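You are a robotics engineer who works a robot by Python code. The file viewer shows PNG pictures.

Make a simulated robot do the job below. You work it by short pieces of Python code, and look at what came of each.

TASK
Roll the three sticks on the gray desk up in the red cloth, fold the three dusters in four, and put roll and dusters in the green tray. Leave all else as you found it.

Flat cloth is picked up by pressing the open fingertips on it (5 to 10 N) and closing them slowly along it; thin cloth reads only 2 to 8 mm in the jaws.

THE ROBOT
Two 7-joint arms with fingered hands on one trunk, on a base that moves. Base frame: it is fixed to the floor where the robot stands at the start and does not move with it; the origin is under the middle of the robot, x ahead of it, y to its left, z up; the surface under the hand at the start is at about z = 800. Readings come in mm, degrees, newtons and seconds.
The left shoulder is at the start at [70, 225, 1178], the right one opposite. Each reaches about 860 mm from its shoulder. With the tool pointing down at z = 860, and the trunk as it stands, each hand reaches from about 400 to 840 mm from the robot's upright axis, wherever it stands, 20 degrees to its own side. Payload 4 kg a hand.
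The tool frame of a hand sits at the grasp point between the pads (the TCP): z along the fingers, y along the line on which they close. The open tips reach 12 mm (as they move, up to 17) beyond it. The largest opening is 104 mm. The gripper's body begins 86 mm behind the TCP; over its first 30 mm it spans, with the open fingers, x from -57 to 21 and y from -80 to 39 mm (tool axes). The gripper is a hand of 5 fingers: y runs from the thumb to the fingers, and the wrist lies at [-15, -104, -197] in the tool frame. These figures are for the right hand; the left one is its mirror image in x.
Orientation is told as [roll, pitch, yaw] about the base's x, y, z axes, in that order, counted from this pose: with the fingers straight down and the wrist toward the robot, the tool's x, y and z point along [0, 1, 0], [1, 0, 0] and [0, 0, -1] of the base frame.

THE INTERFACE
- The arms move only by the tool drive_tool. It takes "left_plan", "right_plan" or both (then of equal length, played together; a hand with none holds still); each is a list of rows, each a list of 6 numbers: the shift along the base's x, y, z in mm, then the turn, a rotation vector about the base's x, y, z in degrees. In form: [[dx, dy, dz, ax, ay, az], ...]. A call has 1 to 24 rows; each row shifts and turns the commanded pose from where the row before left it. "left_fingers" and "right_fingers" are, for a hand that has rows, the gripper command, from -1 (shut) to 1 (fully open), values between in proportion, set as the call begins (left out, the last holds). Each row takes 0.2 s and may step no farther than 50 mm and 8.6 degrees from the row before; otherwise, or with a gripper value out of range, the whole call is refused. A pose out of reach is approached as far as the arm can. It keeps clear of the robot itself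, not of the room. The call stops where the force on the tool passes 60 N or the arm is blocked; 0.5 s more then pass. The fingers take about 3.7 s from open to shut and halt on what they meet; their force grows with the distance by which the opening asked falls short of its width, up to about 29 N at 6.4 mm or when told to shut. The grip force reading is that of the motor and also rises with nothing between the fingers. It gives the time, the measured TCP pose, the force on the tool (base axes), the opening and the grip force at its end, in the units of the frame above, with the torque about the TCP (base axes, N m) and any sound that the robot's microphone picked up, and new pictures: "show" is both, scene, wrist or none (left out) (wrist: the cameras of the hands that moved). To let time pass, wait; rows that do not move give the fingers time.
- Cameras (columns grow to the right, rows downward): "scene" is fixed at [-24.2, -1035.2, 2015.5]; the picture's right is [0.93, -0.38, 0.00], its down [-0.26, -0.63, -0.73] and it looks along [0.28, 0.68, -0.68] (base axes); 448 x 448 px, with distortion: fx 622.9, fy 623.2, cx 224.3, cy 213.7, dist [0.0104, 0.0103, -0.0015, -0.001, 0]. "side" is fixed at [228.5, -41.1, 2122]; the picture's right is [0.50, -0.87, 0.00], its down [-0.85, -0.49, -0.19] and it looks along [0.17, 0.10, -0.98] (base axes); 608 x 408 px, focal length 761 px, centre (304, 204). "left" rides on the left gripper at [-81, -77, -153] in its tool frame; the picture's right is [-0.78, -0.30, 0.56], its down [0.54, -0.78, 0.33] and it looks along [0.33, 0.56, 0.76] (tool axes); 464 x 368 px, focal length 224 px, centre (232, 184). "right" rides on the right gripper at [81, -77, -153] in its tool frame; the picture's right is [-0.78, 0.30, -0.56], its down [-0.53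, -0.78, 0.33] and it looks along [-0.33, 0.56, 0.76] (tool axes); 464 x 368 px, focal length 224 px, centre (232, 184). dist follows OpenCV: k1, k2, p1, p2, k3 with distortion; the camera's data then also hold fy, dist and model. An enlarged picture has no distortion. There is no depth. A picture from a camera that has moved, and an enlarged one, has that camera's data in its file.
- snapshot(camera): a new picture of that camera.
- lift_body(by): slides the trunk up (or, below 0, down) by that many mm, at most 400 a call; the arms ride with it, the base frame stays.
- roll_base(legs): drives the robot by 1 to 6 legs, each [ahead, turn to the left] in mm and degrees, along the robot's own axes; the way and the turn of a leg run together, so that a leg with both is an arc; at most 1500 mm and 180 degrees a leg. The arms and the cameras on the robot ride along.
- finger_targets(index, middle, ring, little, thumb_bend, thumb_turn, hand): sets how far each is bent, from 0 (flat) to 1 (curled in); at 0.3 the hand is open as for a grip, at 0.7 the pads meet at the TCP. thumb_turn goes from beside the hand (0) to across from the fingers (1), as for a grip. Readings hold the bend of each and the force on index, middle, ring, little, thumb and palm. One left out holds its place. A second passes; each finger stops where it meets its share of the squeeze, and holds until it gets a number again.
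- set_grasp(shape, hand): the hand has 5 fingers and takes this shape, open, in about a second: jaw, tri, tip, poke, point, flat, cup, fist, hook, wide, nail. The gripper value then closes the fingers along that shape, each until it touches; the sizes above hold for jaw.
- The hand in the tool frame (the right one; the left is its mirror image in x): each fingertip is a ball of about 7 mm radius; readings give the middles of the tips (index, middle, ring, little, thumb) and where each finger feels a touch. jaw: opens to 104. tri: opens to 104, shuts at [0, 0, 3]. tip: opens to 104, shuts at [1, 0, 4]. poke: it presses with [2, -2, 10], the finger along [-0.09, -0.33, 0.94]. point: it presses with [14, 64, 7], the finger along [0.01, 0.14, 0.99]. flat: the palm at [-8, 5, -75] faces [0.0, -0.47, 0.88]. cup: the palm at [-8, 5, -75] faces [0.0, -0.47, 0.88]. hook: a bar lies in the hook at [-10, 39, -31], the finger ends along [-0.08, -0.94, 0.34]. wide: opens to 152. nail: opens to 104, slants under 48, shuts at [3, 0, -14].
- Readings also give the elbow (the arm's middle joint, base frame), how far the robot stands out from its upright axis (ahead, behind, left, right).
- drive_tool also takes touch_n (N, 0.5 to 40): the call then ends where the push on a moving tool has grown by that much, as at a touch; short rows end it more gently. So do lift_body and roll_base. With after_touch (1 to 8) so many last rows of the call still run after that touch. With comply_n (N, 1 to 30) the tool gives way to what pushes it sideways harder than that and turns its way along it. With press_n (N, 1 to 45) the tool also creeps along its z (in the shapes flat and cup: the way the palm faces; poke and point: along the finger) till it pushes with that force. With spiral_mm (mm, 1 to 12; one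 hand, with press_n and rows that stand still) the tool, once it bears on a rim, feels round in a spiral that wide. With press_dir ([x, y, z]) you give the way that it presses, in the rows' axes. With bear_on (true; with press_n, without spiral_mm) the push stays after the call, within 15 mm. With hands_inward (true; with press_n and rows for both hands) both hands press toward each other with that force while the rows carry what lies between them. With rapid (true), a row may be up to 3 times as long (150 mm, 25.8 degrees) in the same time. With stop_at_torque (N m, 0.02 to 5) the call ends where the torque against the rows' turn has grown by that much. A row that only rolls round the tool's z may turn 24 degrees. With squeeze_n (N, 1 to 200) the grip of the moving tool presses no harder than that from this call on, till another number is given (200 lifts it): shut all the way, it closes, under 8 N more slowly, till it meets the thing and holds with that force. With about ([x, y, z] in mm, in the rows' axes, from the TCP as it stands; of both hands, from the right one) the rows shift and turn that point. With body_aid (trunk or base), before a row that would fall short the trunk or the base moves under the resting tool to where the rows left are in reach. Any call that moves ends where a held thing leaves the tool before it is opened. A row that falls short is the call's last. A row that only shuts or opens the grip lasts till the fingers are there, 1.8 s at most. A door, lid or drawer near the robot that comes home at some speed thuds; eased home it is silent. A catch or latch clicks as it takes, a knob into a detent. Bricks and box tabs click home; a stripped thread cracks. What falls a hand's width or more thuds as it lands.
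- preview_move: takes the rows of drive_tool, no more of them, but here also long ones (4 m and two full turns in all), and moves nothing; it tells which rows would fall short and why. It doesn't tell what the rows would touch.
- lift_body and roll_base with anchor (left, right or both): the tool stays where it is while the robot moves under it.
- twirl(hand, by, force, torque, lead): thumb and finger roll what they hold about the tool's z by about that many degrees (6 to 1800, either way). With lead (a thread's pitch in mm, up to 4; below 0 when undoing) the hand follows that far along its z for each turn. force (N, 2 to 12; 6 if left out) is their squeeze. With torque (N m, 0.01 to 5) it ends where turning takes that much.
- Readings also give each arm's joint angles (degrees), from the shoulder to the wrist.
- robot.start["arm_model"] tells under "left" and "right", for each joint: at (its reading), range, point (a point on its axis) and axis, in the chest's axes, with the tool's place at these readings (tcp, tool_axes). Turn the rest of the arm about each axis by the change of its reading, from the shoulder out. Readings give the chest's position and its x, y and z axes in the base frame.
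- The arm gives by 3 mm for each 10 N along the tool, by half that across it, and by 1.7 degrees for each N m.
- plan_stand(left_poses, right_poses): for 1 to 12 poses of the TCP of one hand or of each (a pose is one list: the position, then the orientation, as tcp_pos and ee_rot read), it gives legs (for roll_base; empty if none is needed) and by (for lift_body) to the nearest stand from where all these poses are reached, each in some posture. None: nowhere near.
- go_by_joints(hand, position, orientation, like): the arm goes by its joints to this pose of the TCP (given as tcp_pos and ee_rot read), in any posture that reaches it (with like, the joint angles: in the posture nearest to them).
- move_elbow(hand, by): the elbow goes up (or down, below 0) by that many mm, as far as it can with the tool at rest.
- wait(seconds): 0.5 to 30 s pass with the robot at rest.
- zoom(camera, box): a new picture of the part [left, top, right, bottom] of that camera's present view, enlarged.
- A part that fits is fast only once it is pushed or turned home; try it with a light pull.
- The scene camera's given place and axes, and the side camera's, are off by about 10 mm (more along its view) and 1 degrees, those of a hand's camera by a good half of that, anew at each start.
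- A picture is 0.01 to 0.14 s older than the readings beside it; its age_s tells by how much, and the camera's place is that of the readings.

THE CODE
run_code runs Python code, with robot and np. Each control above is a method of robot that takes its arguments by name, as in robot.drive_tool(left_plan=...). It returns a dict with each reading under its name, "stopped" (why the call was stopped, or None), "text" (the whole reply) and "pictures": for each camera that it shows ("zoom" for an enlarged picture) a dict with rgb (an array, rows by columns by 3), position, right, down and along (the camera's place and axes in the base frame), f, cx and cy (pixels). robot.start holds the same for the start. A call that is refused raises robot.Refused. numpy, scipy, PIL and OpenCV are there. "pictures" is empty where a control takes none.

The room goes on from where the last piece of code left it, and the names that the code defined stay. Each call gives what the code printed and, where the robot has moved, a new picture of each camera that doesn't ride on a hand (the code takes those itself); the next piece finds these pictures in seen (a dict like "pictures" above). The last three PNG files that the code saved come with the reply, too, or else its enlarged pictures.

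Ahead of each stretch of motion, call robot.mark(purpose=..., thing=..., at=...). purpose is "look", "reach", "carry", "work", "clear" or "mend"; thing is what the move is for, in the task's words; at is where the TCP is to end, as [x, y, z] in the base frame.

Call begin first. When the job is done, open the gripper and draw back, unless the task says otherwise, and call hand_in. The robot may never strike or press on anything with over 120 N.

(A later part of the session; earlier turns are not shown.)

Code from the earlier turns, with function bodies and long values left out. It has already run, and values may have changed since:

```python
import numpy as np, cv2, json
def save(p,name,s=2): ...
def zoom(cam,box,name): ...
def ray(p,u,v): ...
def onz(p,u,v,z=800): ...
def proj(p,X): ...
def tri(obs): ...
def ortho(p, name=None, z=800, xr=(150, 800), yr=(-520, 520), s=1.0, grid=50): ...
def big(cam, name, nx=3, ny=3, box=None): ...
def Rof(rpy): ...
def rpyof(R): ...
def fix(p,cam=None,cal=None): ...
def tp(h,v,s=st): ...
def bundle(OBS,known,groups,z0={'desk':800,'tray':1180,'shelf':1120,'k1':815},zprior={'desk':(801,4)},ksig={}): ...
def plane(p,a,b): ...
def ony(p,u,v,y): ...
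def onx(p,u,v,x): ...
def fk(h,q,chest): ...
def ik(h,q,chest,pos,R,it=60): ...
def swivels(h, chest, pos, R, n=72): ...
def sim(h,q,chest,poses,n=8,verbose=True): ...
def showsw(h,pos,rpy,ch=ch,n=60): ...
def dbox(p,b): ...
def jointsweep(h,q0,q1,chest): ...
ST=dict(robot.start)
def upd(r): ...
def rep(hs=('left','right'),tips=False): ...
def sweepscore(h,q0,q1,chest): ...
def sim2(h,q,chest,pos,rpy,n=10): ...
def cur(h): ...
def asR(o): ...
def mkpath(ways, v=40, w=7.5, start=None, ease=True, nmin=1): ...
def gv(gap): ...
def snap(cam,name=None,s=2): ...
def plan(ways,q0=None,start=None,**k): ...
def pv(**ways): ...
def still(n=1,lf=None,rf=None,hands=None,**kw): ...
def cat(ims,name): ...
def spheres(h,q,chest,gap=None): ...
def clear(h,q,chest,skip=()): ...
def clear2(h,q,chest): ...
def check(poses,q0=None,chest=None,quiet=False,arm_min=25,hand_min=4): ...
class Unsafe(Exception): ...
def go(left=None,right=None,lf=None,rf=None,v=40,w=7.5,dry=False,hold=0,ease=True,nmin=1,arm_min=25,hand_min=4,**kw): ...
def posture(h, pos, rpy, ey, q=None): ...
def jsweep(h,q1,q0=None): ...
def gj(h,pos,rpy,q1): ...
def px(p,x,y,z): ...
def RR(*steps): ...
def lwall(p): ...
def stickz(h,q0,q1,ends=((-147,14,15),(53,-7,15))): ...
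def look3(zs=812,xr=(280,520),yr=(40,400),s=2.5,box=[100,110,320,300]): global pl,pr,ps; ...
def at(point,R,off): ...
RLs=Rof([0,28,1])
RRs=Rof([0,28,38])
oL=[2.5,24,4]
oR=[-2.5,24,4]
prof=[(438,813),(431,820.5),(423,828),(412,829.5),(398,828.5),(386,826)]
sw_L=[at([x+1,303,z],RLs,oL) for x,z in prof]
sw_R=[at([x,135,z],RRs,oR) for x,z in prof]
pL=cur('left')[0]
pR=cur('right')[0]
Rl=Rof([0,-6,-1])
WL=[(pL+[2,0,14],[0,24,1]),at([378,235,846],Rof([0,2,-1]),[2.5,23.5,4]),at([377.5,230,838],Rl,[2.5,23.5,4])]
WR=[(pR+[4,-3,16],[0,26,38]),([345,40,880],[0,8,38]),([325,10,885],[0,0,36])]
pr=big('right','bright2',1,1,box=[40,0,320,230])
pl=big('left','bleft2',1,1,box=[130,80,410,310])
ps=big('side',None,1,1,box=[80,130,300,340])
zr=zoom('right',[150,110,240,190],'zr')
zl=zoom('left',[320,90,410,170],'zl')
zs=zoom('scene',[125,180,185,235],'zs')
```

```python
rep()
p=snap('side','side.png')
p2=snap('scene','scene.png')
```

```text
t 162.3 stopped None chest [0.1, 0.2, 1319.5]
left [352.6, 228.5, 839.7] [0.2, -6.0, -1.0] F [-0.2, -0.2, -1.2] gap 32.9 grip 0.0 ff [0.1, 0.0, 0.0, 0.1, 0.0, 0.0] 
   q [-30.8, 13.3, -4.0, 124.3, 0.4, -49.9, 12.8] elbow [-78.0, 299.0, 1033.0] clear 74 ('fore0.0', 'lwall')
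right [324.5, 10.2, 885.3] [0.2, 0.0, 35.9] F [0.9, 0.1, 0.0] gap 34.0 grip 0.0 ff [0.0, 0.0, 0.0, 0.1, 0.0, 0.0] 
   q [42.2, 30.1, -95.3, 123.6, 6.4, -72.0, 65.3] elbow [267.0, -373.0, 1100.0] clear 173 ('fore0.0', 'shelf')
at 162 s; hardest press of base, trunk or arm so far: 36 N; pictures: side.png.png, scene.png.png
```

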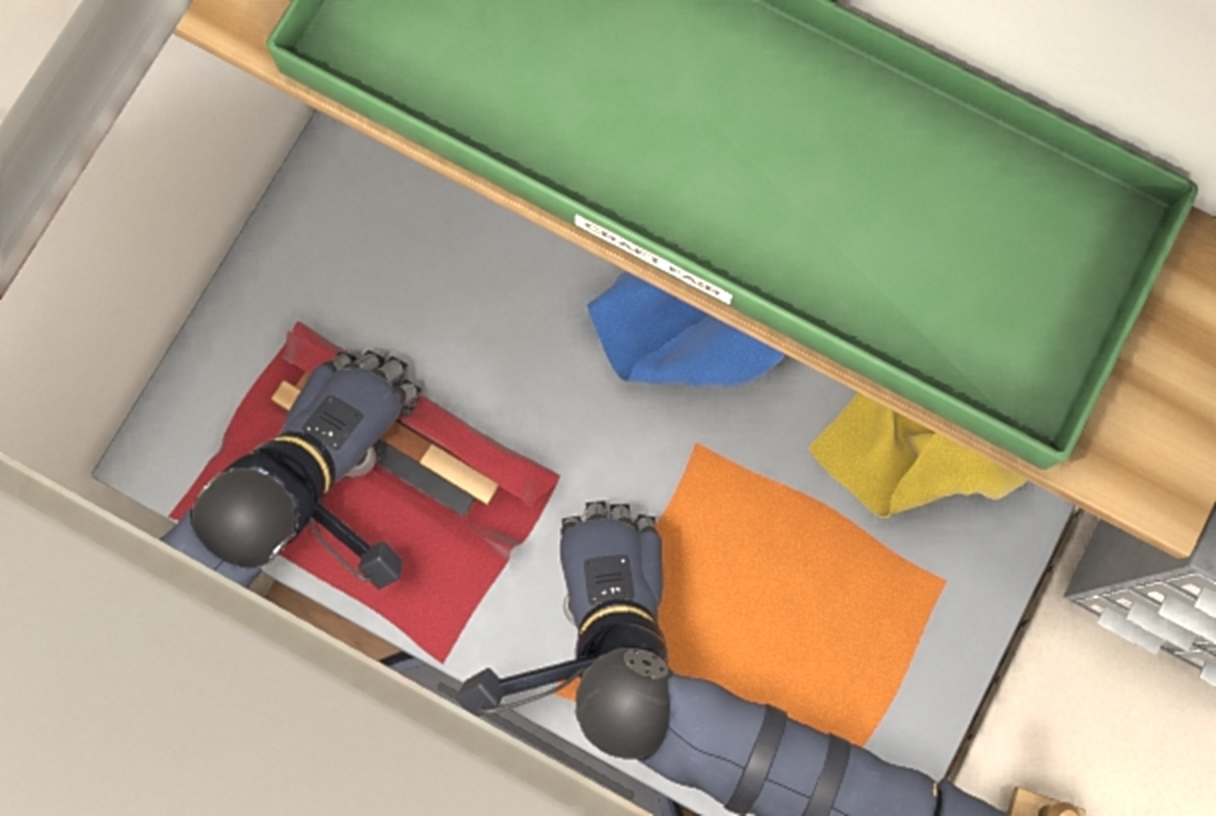

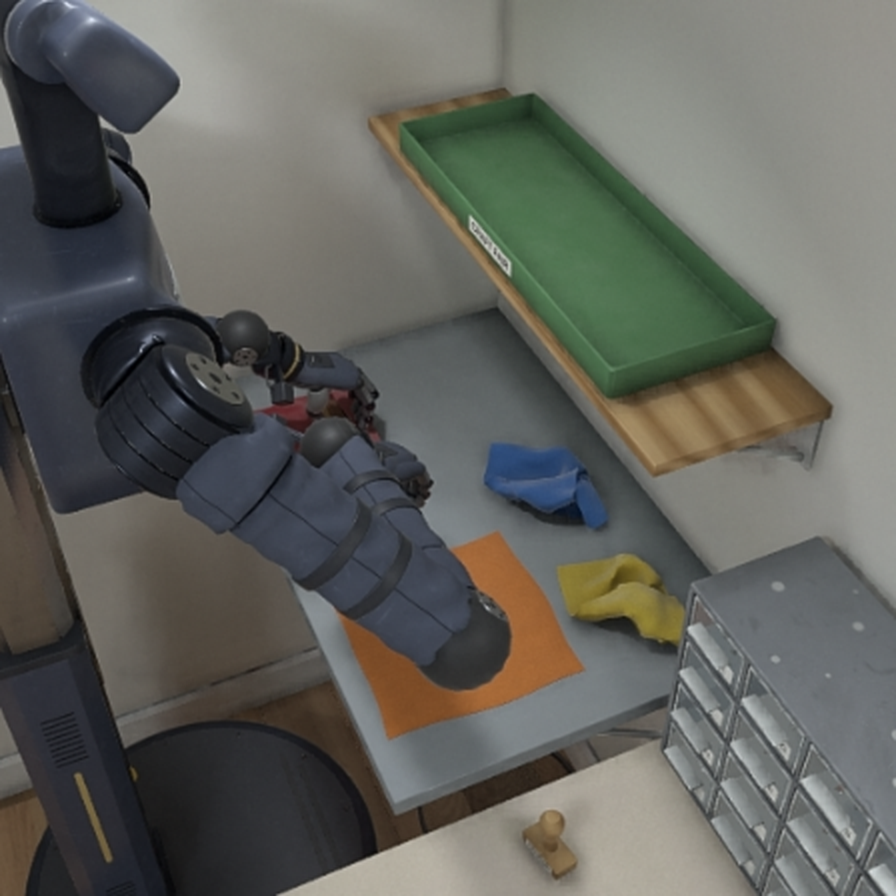

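```python
look3()
```

```text
at 162 s; hardest press of base, trunk or arm so far: 36 N; pictures: bright2.png, bleft2.png, o1.png
```

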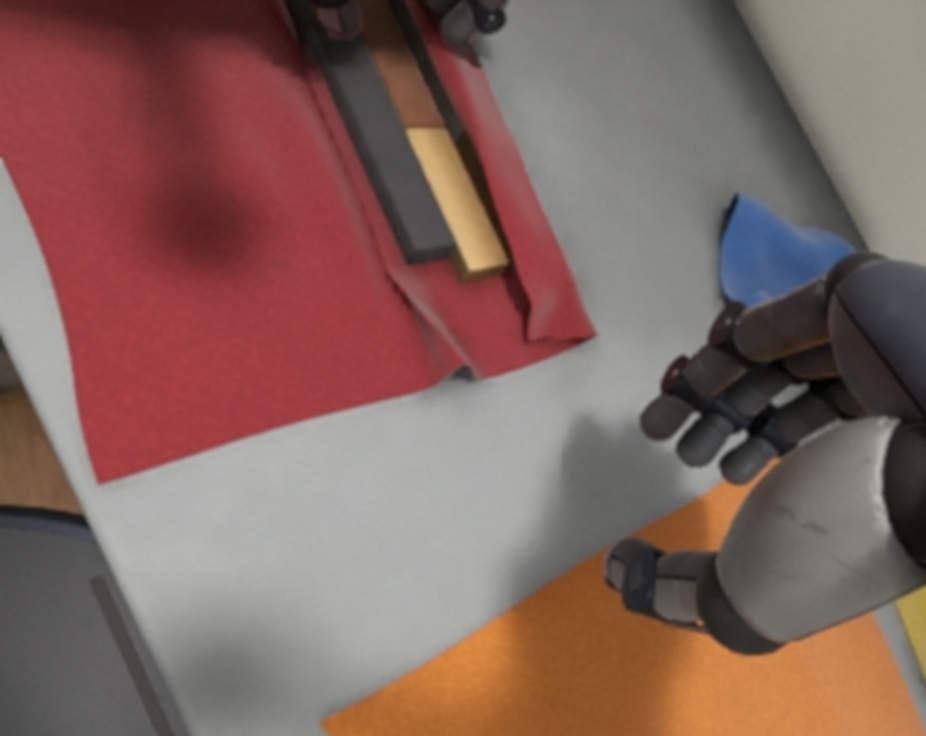

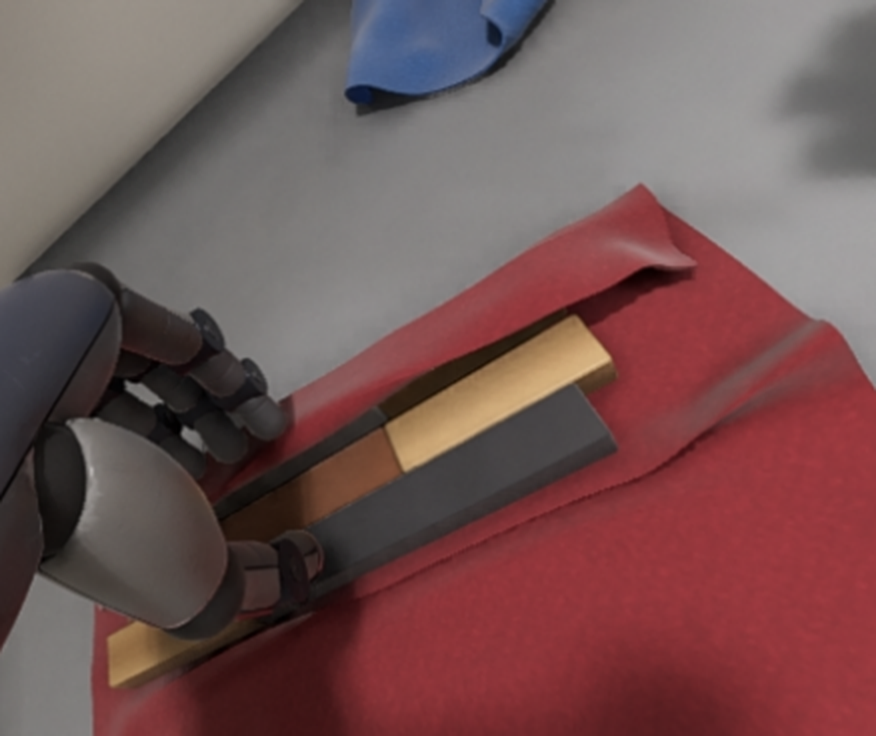

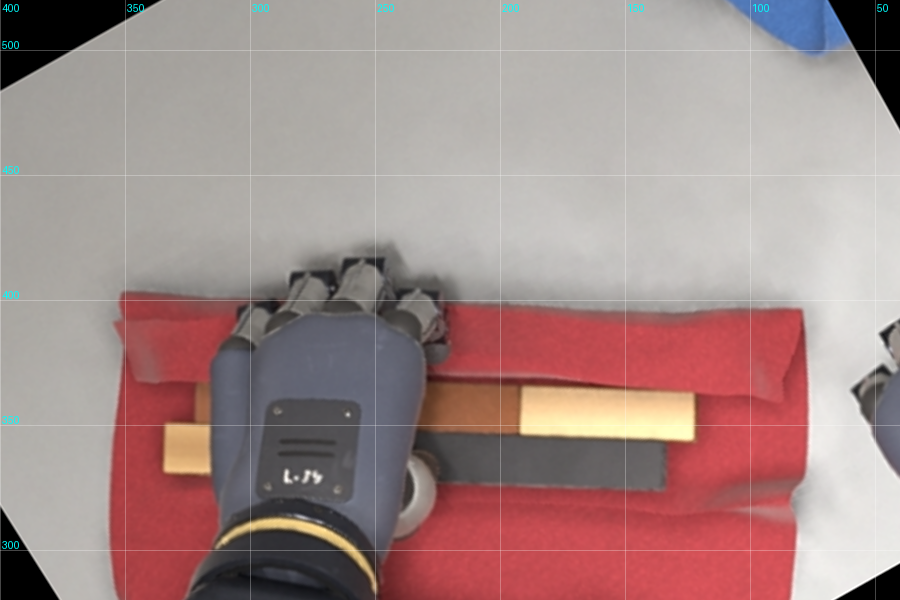

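```python
a=zoom('right',[160,120,250,192],'z1.png')
b=zoom('left',[330,90,450,185],'z2.png')
c=zoom('side',[125,150,185,205],'z3.png')
```

```text
z1.png (368, 464, 3) 1146.8 370.0 327.1
z2.png (368, 464, 3) 867.6 -378.9 363.8
z3.png (408, 608, 3) 5647.7 1409.3 400.6
at 162 s; hardest press of base, trunk or arm so far: 36 N; pictures: z1.png.png, z2.png.png, z3.png.png
```

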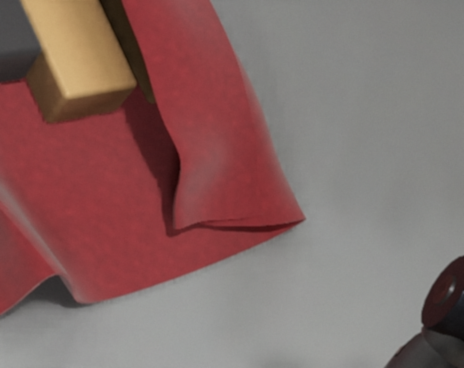

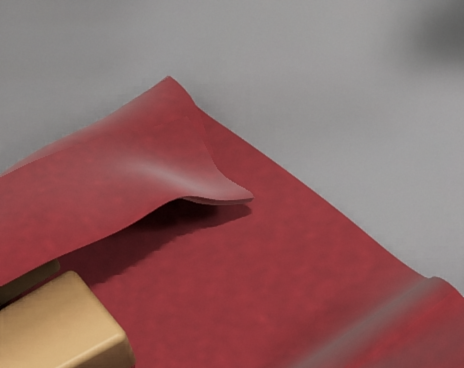

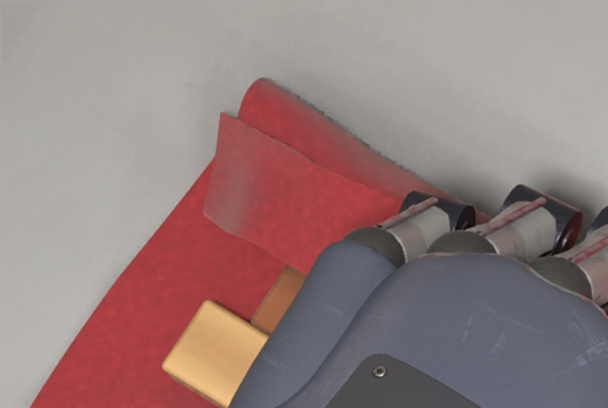

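```python
A=fix(a,'right'); B=fix(b,'left'); C=fix(c,'side')
print('F right corner',tri([(A,178,229),(B,252,199)]))
print('E/C right corner',tri([(A,303,218),(B,168,76)]))
print('tent top',tri([(A,57,276),(B,433,278)]))
print('tent feet', onz(A,82,302,801), onz(A,0,318,801))
print('brown top corner',tri([(A,135,86),(B,77,272)]))
for z in (803,808,813): print(z,'left: F',onz(C,204,213,z).round(1),'E',onz(C,221,112,z).round(1),'C',onz(C,262,78,z).round(1), 'F mid',onz(C,300,270,z).round(1))
d=zoom('left',[140,230,230,320],'z4.png')
```

```text
F right corner (array([361.2,  88.2, 803.7]), [0.6, 0.6])
E/C right corner (array([398. ,  80.4, 804.2]), [0.0, 0.0])
tent top (array([323.4,  83.9, 814.3]), [1.1, 1.1])
tent feet [331.7  79.7 801. ] [312.4  82.4 801. ]
brown top corner (array([363.1, 122.5, 812.2]), [0.6, 0.6])
803 left: F [369.4 348.3 803. ] E [392.7 357.9 803. ] C [404.8 353.8 803. ] F mid [368.7 320.9 803. ]
808 left: F [368.9 346.8 808. ] E [392.1 356.4 808. ] C [404.1 352.2 808. ] F mid [368.2 319.5 808. ]
813 left: F [368.3 345.3 813. ] E [391.5 354.8 813. ] C [403.4 350.7 813. ] F mid [367.6 318.1 813. ]
z4.png (368, 464, 3) 917.5 424.2 -188.1
at 162 s; hardest press of base, trunk or arm so far: 36 N; pictures: z4.png.png
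```

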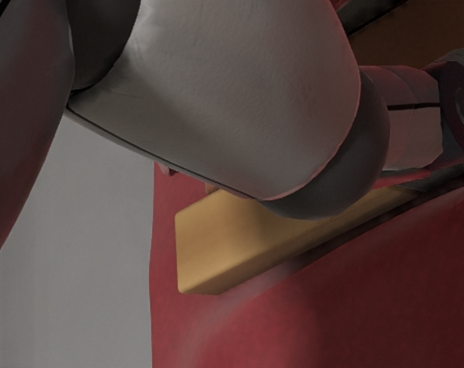

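```python
rep(tips=True)
print([k for k in ST.keys()])
for h in ('left','right'):
    p,R=cur(h); R=asR(R)
    k=[k for k in ST if k.startswith(h) and 'tip' in k][0]
    print(h,k,ST[k])
Rr=RR(('y',-20),('z',12))
tgt=at([352,107,809.8],Rr,[0,-23,3])
print(tgt[0])
go(left=[([350,300,850],[0,0,0]),([352,330,852],[0,0,0])],right=[(tgt[0]+[-5,-5,28],Rr),tgt],dry=True)
```

```text
t 162.3 stopped None chest [0.1, 0.2, 1319.5]
left [352.6, 228.5, 839.7] [0.2, -6.0, -1.0] F [-0.2, -0.2, -1.2] gap 32.9 grip 0.0 ff [0.1, 0.0, 0.0, 0.1, 0.0, 0.0] 
   q [-30.8, 13.3, -4.0, 124.3, 0.4, -49.9, 12.8] elbow [-78.0, 299.0, 1033.0] clear 74 ('fore0.0', 'lwall')
   tips [[-6.3, 22.9, 4.1], [11.0, 23.9, 4.1], [28.6, 23.7, 0.5], [41.6, 25.8, -13.0], [0.0, -24.8, 2.6]] bend [0.57, 0.57, 0.58, 0.58, 0.58, 1.0]
right [324.5, 10.2, 885.3] [0.2, 0.0, 35.9] F [0.9, 0.1, 0.0] gap 34.0 grip 0.0 ff [0.0, 0.0, 0.0, 0.1, 0.0, 0.0] 
   q [42.2, 30.1, -95.3, 123.6, 6.4, -72.0, 65.3] elbow [267.0, -373.0, 1100.0] clear 173 ('fore0.0', 'shelf')
   tips [[5.8, 24.1, 4.1], [-11.0, 23.4, 3.4], [-26.8, 23.7, 0.0], [-43.1, 26.1, -12.7], [0.5, -23.5, 2.8]] bend [0.58, 0.57, 0.57, 0.57, 0.57, 1.0]
['stopped', 'text', 'time', 'left_tcp_pos', 'left_ee_rot', 'left_force', 'left_wrist_torque', 'left_finger_gap', 'left_grasp_force', 'left_shape', 'left_bend', 'left_finger forces', 'left_fingertips', 'left_joint angles', 'left_elbow', 'right_tcp_pos', 'right_ee_rot', 'right_force', 'right_wrist_torque', 'right_finger_gap', 'right_grasp_force', 'right_shape', 'right_bend', 'right_finger forces', 'right_fingertips', 'right_joint angles', 'right_elbow', 'trunk travel left (down, up)', 'robot x, y, heading', 'stands out', 'chest position', 'chest axes', 'pictures', 'arm_model', 'right hand out of reach, approached as far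 as the arm can', "right joints allow a turn about the tool's z of", 'right_touch', 'stopped in row 5 (right hand)', 'left_mean force', 'right_mean force', "left joints allow a turn about the tool's z of", 'left_touch', 'the left forearm leant on something, up to 44 N', 'hardest press of base, trunk or arm so far', 'stops so far', 'stopped in row 12 (left hand)', 'stopped in row 4 (left hand)', 'stopped in row 3 (left hand)']
left left_fingertips [[-6.3, 22.9, 4.1], [11.0, 23.9, 4.1], [28.6, 23.7, 0.5], [41.6, 25.8, -13.0], [0.0, -24.8, 2.6]]
right right_fingertips [[5.8, 24.1, 4.1], [-11.0, 23.4, 3.4], [-26.8, 23.7, 0.0], [-43.1, 26.1, -12.7], [0.5, -23.5, 2.8]]
[372.1 111.3 820.5]
 chk left 6 rows q [-31.  28.   8. 122.  22. -55.  11.] elbow [ -61.  382. 1060.] err 0.0 margin 19 arm -8 ('fore0.0', 'lwall') hand 49 ('hand14', 'lwall')
 chk right 6 rows q [ 28.   7. -97.  92. -30. -79.  92.] elbow [ 223. -243. 1027.] err 0.0 margin 23 arm 137 ('fore0.8', 'desk') hand 39 ('hand10', 'desk')
6 rows; every row is in reach
at 162 s; hardest press of base, trunk or arm so far: 36 N; pictures: scene, side
```

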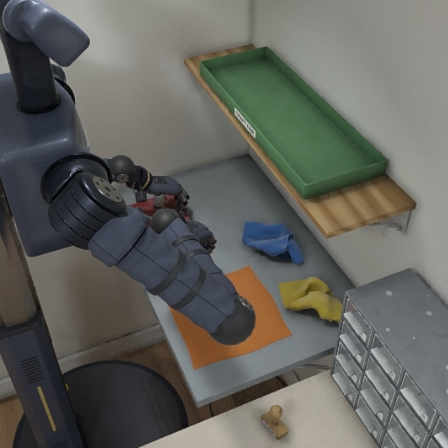

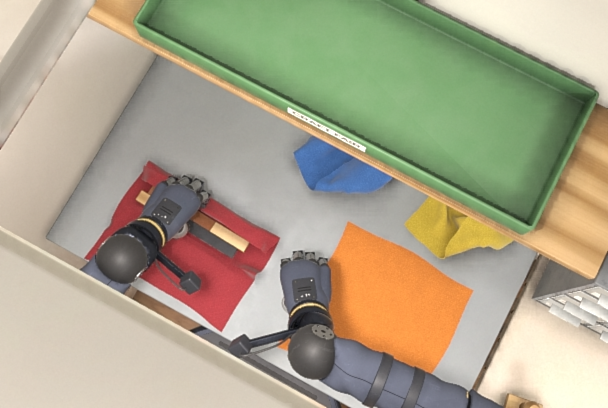

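```python
for yaw in (8,12,16):
    print(yaw); plan({'left':[([350,290,852],[0,-3,yaw*.65]),([352,322,854],[0,0,yaw])]})
```

```text
8
 chk left 4 rows q [-29.  21.   8. 124.  13. -59.  16.] elbow [ -63.  345. 1042.] err 0.0 margin 18 arm 29 ('fore0.0', 'lwall') hand 58 ('hand8', 'lwall')
12
 chk left 4 rows q [-29.  17.   8. 125.   9. -61.  18.] elbow [ -63.  327. 1035.] err 0.0 margin 18 arm 47 ('fore0.0', 'lwall') hand 56 ('hand8', 'lwall')
16
 chk left 4 rows q [-28.  14.   9. 125.   5. -63.  19.] elbow [ -62.  308. 1028.] err 0.0 margin 18 arm 66 ('fore0.0', 'lwall') hand 55 ('hand8', 'lwall')
at 162 s; hardest press of base, trunk or arm so far: 36 N; pictures: none, as the robot has not moved
```

```python
edgeA=[(178,229),(175,210),(180,180),(178,155),(168,135),(158,105),(145,65),(128,10)]
edgeB=[(252,199),(215,201),(185,199),(150,210),(110,234),(60,258),(0,287)]
EB=np.concatenate([np.linspace(edgeB[i],edgeB[i+1],30) for i in range(len(edgeB)-1)])
for u,v in edgeA:
    res=[tri([(A,u,v),(B,*e)]) for e in EB]; k=np.argmin([r[1][0] for r in res]); print((u,v),EB[k].round(0),res[k][0].round(1),res[k][1])
```

```text
(178, 229) [237. 200.] [364.4  89.1 800.1] [0.0, 0.0]
(175, 210) [225. 200.] [362.3  92.3 805.8] [0.0, 0.0]
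(180, 180) [187. 199.] [364.8  98.  809.7] [0.0, 0.0]
(178, 155) [154. 209.] [366.6 103.7 810.9] [0.2, 0.2]
(168, 135) [158. 207.] [359.6 105.6 821.1] [0.0, 0.0]
(158, 105) [150. 210.] [354.  109.4 830.9] [0.0, 0.0]
(145, 65) [151. 210.] [345.1 112.8 845.3] [0.2, 0.2]
(128, 10) [150. 210.] [335.1 117.1 861.9] [0.5, 0.5]
at 162 s; hardest press of base, trunk or arm so far: 36 N; pictures: none, as the robot has not moved
```

```python
e=zoom('side',[235,225,290,285],'z5.png'); E=fix(e,'side')
for u,v in edgeA: print((u,v),onx(A,u,v,363).round(1),onx(A,u,v,366).round(1))
for u,v in edgeB: print((u,v),onx(B,u,v,363).round(1),onx(B,u,v,366).round(1))
ortho(E,'o1.png',z=812,xr=(310,410),yr=(70,150),s=7,grid=10)
```

```text
z5.png (408, 608, 3) 5177.1 586.2 -142.8
(178, 229) [363.   88.6 802.2] [366.   89.7 797.7]
(175, 210) [363.   92.6 804.8] [366.   93.8 800.3]
(180, 180) [363.   97.2 812.4] [366.   98.5 808.1]
(178, 155) [363.  101.9 816.3] [366.  103.3 812.1]
(168, 135) [363.  107.3 816.4] [366.  108.8 812.1]
(158, 105) [363.  114.3 818.3] [366.  115.9 814.1]
(145, 65) [363.  123.5 820.9] [366.  125.3 816.7]
(128, 10) [363.  135.8 824.7] [366.  137.9 820.6]
(252, 199) [363.   86.9 799.4] [366.   85.2 794.1]
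(215, 201) [363.   93.8 806.4] [366.   92.3 801.3]
(185, 199) [363.   99.2 813. ] [366.   97.8 808.2]
(150, 210) [363.  105.8 816.5] [366.  104.6 811.7]
(110, 234) [363.  114.1 816.8] [366.  113.1 812.1]
(60, 258) [363.  124.3 819.2] [366.  123.6 814.5]
(0, 287) [363.  136.9 822. ] [366.  136.5 817.4]
at 162 s; hardest press of base, trunk or arm so far: 36 N; pictures: z5.png.png, o1.png
```

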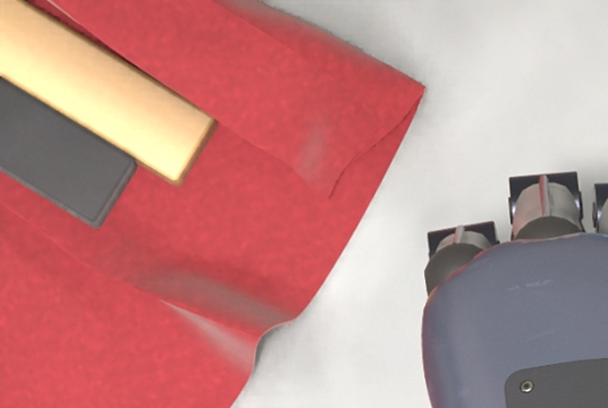

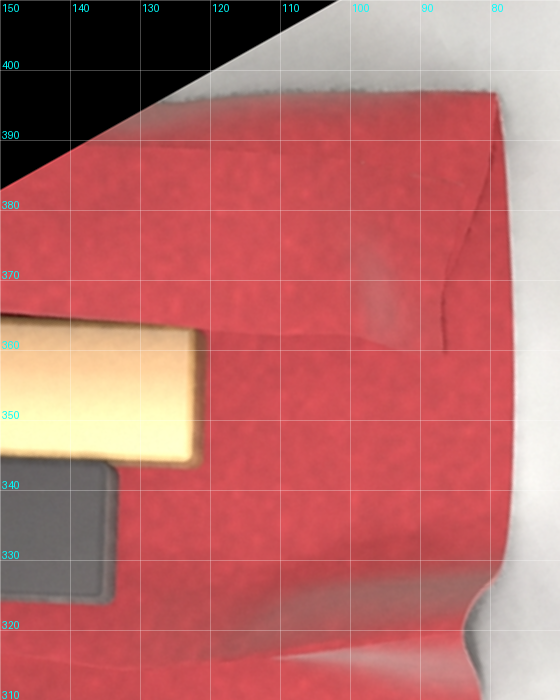

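```python
Rr=RR(('y',-20),('z',7))
t0=at([349,105,810.8],Rr,[0.5,-23.5,2.8]); t1=at([361,106,810.3],Rr,[0.5,-23.5,2.8])
L=[([350,275,853],[0,-4,5]),([352,305,856],[0,-3,9]),([356,316,856],[0,-3,10]),([358,316,856],[0,-3,10])]
Rw=[(t0[0]+[-12,-25,45],RR(('y',-14),('z',15))),(t0[0]+[-2,-2,16],Rr),t0,t1]
print(t1[0])
if go(left=L,right=Rw,dry=True):
    robot.mark(purpose='mend',thing='red cloth: folded-back hem of the flap',at=t1[0].round(0).tolist())
    go(left=L[:2],right=Rw[:2])
    go(left=L[2:],right=Rw[2:],v=8)
    rep(); look3()
```

```text
[382.  108.1 821. ]
 chk left 7 rows q [-30.  17.   7. 125.   8. -57.  17.] elbow [ -68.  326. 1036.] err 0.0 margin 18 arm 48 ('fore0.0', 'lwall') hand 64 ('hand8', 'lwall')
 chk right 7 rows q [ 28.   5. -95.  90. -30. -82.  93.] elbow [ 222. -233. 1026.] err 0.0 margin 22 arm 137 ('fore0.8', 'desk') hand 40 ('hand10', 'desk')
7 rows; every row is in reach
t 165.4 stopped None chest [0.1, 0.2, 1319.5]
left [357.8, 315.8, 855.1] [-0.4, -2.8, 9.9] F [-0.3, 0.4, -0.5] gap 32.9 grip 0.0 ff [0.0, 0.0, 0.0, 0.0, 0.1, 0.0] 
   q [-29.5, 17.6, 7.4, 124.4, 8.8, -56.8, 16.7] elbow [-67.0, 327.0, 1037.0] clear 47 ('fore0.0', 'lwall')
right [381.3, 108.7, 820.7] [0.0, -19.6, 7.1] F [-1.5, -0.1, 1.3] gap 34.0 grip 0.1 ff [0.0, 0.0, 0.1, 0.1, 0.0, 0.1] 
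   q [27.9, 4.7, -95.3, 89.6, -29.6, -82.3, 93.3] elbow [223.0, -232.0, 1027.0] clear 231 ('hand15', 'lwall')
at 165 s; hardest press of base, trunk or arm so far: 36 N; pictures: scene, side, bright2.png, bleft2.png, o1.png
```

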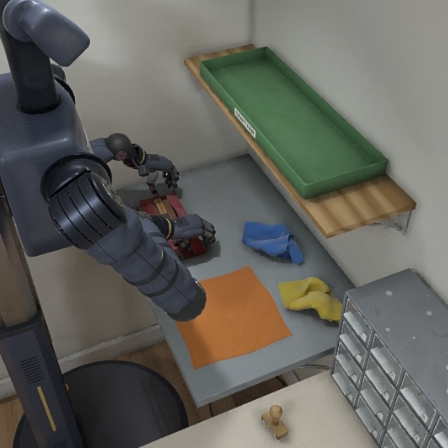

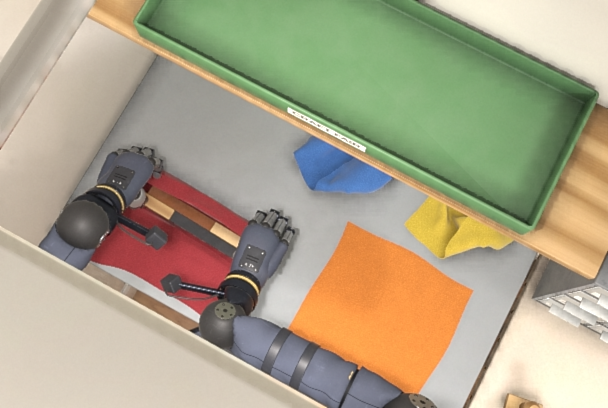

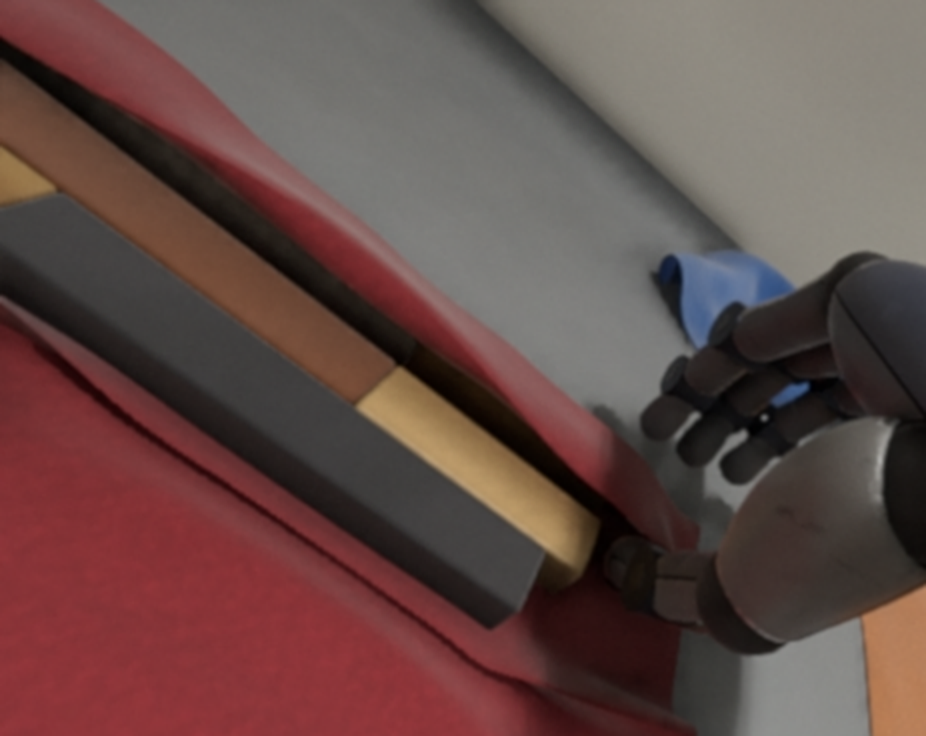

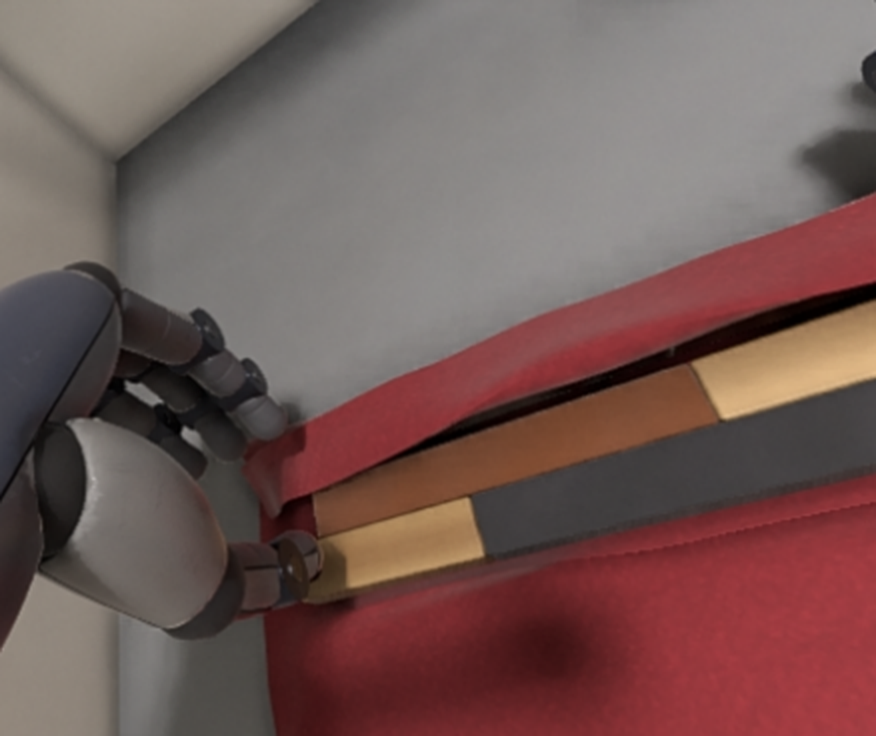

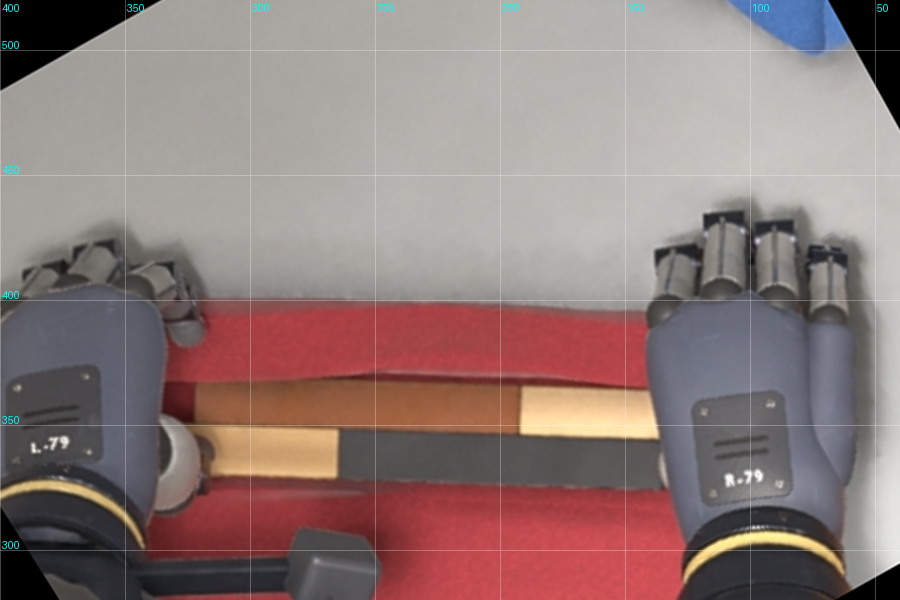

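```python
a=zoom('right',[180,170,280,280],'z1.png')
A=fix(a,'right')
p,R=cur('right'); R=asR(R)
print([ (p+R@np.array(t)).round(1) for t in ST['right_fingertips']])
b=zoom('left',[400,120,464,200],'z2.png')
```

```text
z1.png (368, 464, 3) 750.7 238.7 46.8
[array([404.5, 117.4, 824.9]), array([405.7, 100.7, 825.3]), array([406.8,  84.9, 828.7]), array([406.8,  68.4, 841.4]), array([360.2, 106.6, 810.2])]
z2.png (368, 464, 3) 1032.2 -603.2 294.4
at 165 s; hardest press of base, trunk or arm so far: 36 N; pictures: z1.png.png, z2.png.png
```

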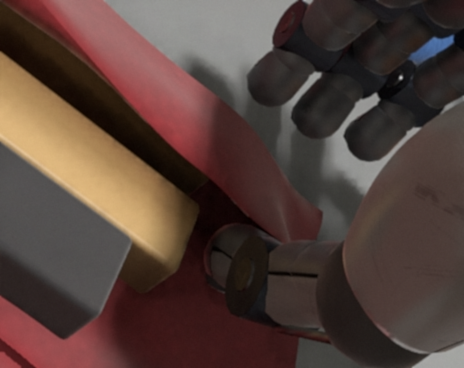

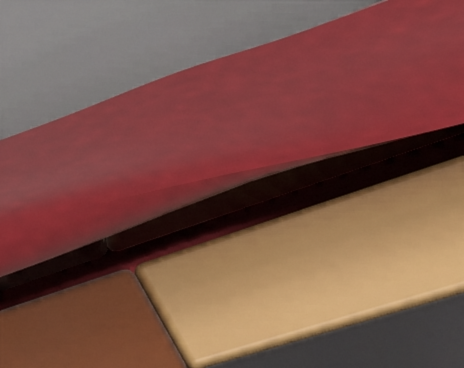

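```python
r=upd(robot.drive_tool(right_plan=[[0,0,0.3,0,0,0],[0,0,0.6,0,0,0],[-0.8,0,0.8,0,0,0],[-1.2,0,0.8,0,0,0],[-1.5,0,0.5,0,0,0],[-1.5,0,0.3,0,0,0],[-0.5,0,0,0,0,0],[0]*6,[0]*6],right_fingers=-1,squeeze_n=20))
rep(('right',)); 
a=zoom('right',[180,150,290,270],'z1.png')
```

```text
t 169.6 stopped None chest [0.1, 0.1, 1319.5]
right [375.8, 107.8, 824.7] [0.0, -19.7, 7.1] F [0.1, -0.5, 1.3] gap 0.0 grip 20.0 ff [0.0, 0.0, 0.0, 0.0, 0.0, 0.0] 
   q [27.5, 5.0, -95.5, 91.0, -30.0, -83.3, 92.9] elbow [221.0, -234.0, 1026.0] clear 232 ('hand15', 'lwall')
z1.png (368, 464, 3) 688.1 222.8 104.3
at 170 s; hardest press of base, trunk or arm so far: 36 N; pictures: scene, side, z1.png.png
```

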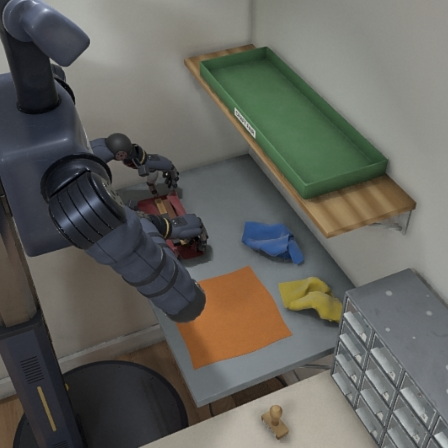

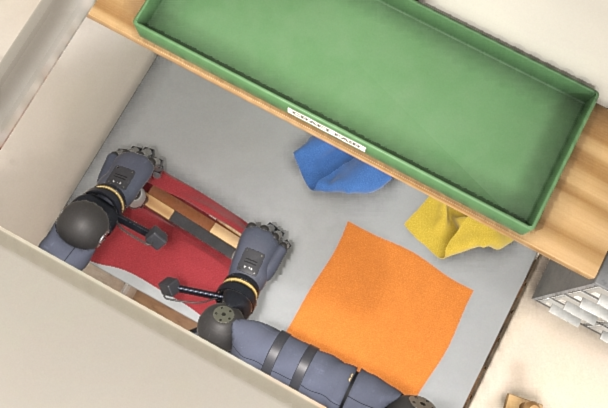

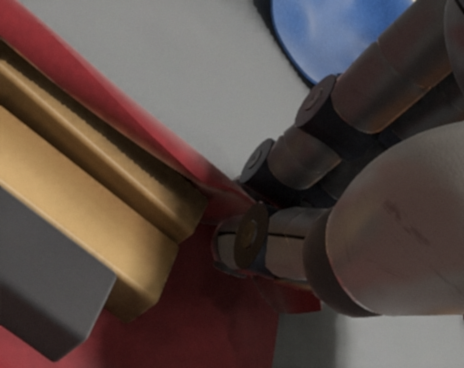

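```python
go(right=[([381,108,836],RR(('y',-14),('z',7))),([386,108,843],RR(('y',-8),('z',7)))],v=10,w=4)
rep(('right',)); look3()
```

```text
t 170.9 stopped None chest [-0.1, -0.0, 1319.3]
right [385.5, 108.7, 842.4] [0.1, -7.8, 6.9] F [-0.3, 0.1, 1.4] gap 0.0 grip 20.1 ff [0.0, 0.1, 0.1, 0.0, 0.0, 0.0] 
   q [30.9, 4.7, -88.3, 94.8, -13.4, -84.7, 83.5] elbow [240.0, -232.0, 1036.0] clear 216 ('hand12', 'shelf')
at 171 s; hardest press of base, trunk or arm so far: 36 N; pictures: scene, side, bright2.png, bleft2.png, o1.png
```

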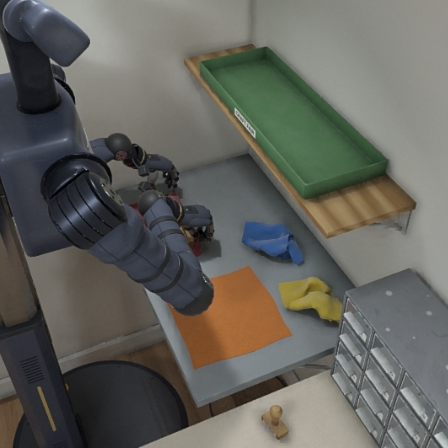

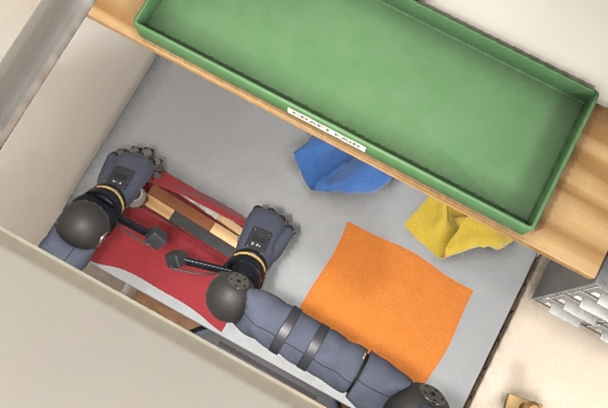

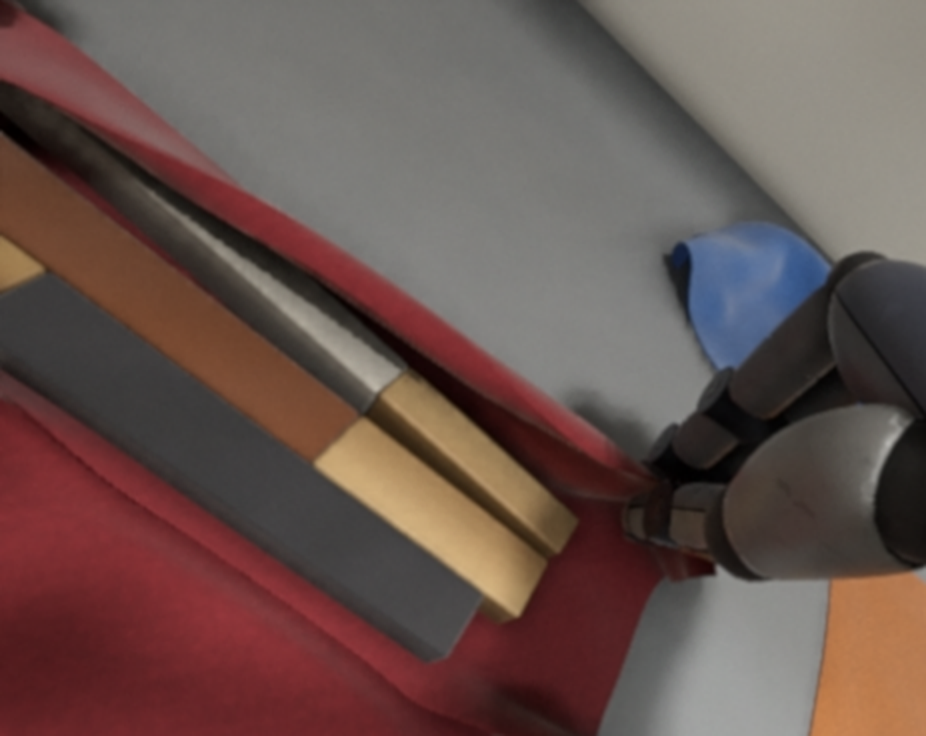

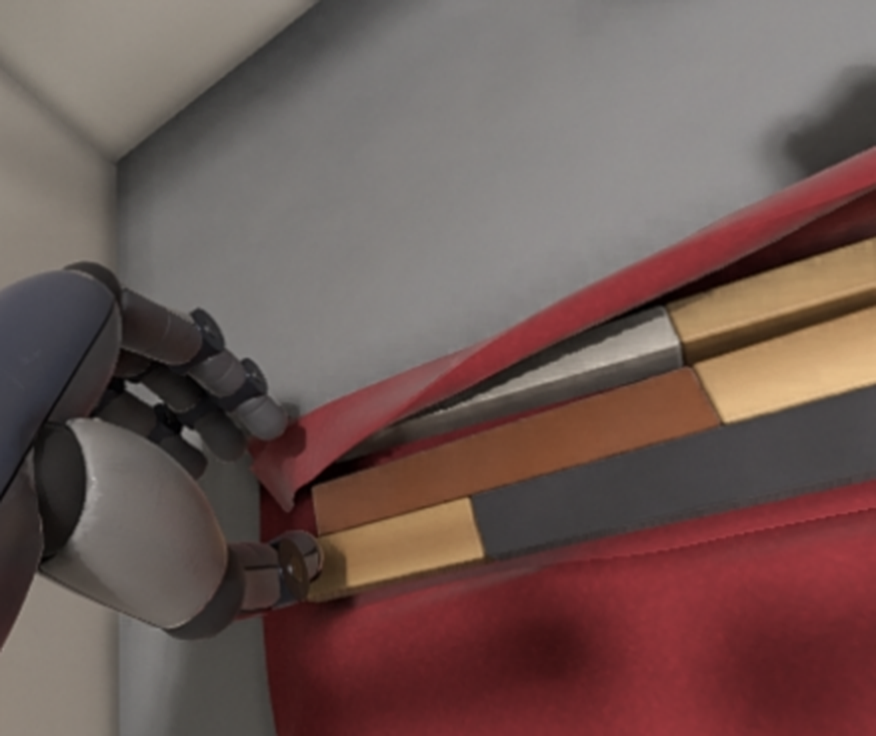

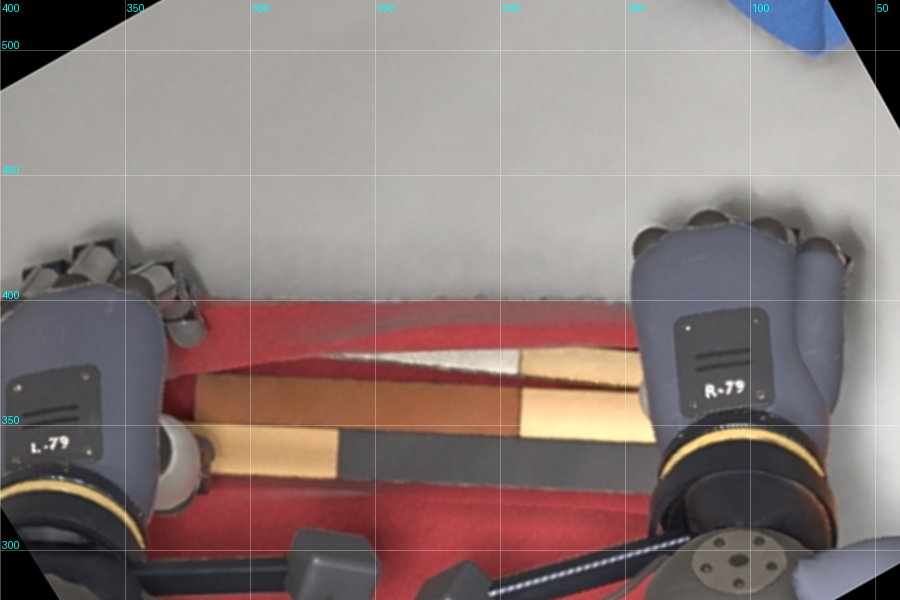

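```python
a=zoom('right',[150,160,280,262],'z1.png')
b=zoom('left',[360,90,464,172],'z2.png')
c=zoom('scene',[165,195,225,262],'z3.png')
```

```text
z1.png (368, 464, 3) 800.9 292.7 87.6
z2.png (368, 464, 3) 1001.1 -571.1 420.5
z3.png (448, 448, 3) 4168.4 420.0 125.0
at 171 s; hardest press of base, trunk or arm so far: 36 N; pictures: z1.png.png, z2.png.png, z3.png.png
```

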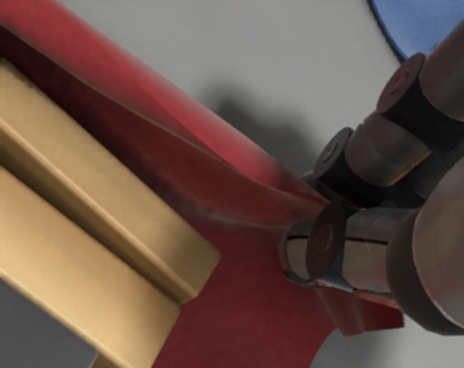

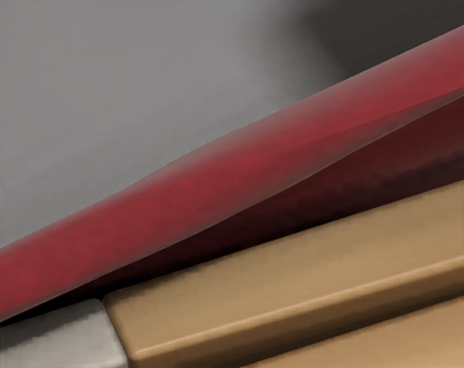

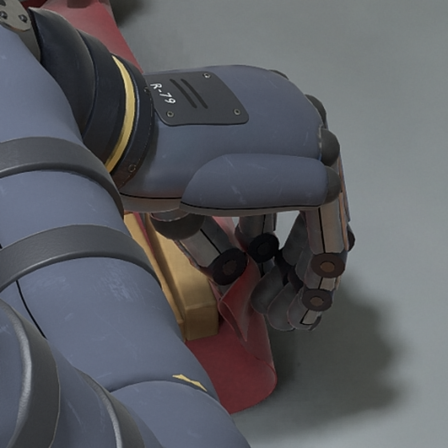

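```python
a=zoom('right',[0,40,90,130],'z1.png')
b=zoom('left',[205,195,300,280],'z2.png')
c=zoom('scene',[130,165,195,225],'z3.png')
```

```text
z1.png (368, 464, 3) 917.5 948.6 588.8
z2.png (368, 464, 3) 971.4 143.2 -47.6
z3.png (448, 448, 3) 4298.2 650.1 352.9
at 171 s; hardest press of base, trunk or arm so far: 36 N; pictures: z1.png.png, z2.png.png, z3.png.png
```

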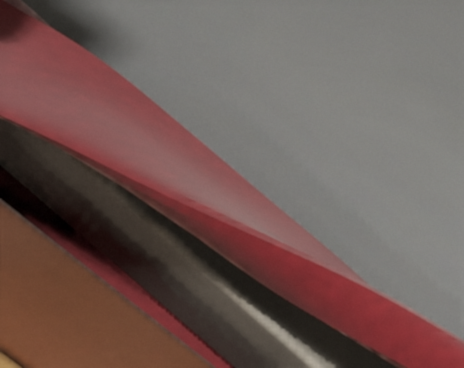

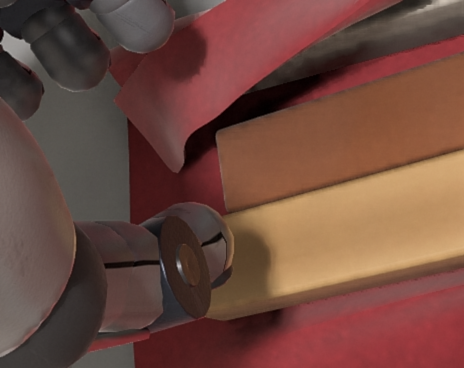

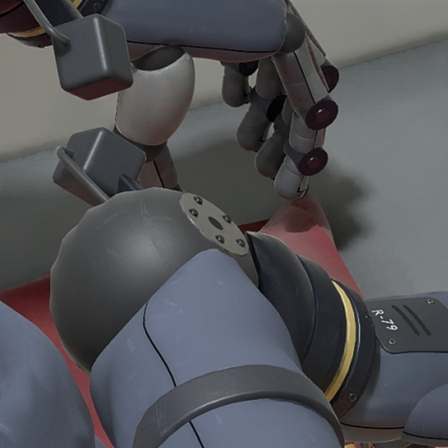

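```python
B=fix(b,'left')
for u,v in [(180,171),(188,140),(205,122),(230,103),(265,78),(300,52)]: print((u,v),onx(B,u,v,368).round(1),onx(B,u,v,371).round(1))
print('brown corners',onz(B,217,132,813.3).round(1),onz(B,226,210,813.3).round(1),'black',onz(B,215,320,813.3).round(1))
print('cloth edge',onz(B,130,130,801).round(1),onz(B,132,230,801).round(1),'E corner',onz(B,114,99,806).round(1))
```

```text
(180, 171) [368.  337.7 804.4] [371.  342.  796.9]
(188, 140) [368.  325.2 820.4] [371.  329.  813.5]
(205, 122) [368.  316.9 826.4] [371.  320.4 819.7]
(230, 103) [368.  307.7 831. ] [371.  310.8 824.4]
(265, 78) [368.  296.2 836.2] [371.  298.9 829.8]
(300, 52) [368.  285.4 841.3] [371.  287.7 835.2]
brown corners [370.4 321.1 813.3] [352.  322.4 813.3] black [329.7 329.8 813.3]
cloth edge [385.  352.9 801. ] [358.9 356.2 801. ] E corner [392.7 353.4 806. ]
at 171 s; hardest press of base, trunk or arm so far: 36 N; pictures: none, as the robot has not moved
```

```python
go(right=[([400,108,840],RR(('y',-2),('z',7))),([412,108,832],RR(('y',4),('z',7)))],v=10,w=4)
rep(('right',)); 
pl=big('left','bleft2',1,1,box=[130,40,464,320]); save(pl,'bleft2.png',2)
c=zoom('scene',[170,195,230,262],'z3.png')
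ps=big('side',None,1,1,box=[100,110,320,300]); ortho(fix(ps),'o1.png',z=812,xr=(280,520),yr=(40,400),s=2.5)
```

```text
t 172.4 stopped None chest [0.1, 0.1, 1319.3]
right [412.9, 107.5, 832.0] [0.0, 3.7, 6.9] F [0.3, 0.4, 1.3] gap 0.0 grip 19.8 ff [0.0, 0.1, 0.0, 0.0, 0.1, 0.0] 
   q [34.0, 2.9, -80.9, 87.9, 2.0, -81.5, 74.9] elbow [257.0, -222.0, 1047.0] clear 163 ('hand14', 'shelf')
z3.png (448, 448, 3) 4168.4 386.5 125.0
at 172 s; hardest press of base, trunk or arm so far: 36 N; pictures: scene, side, bleft2.png, z3.png.png, o1.png
```

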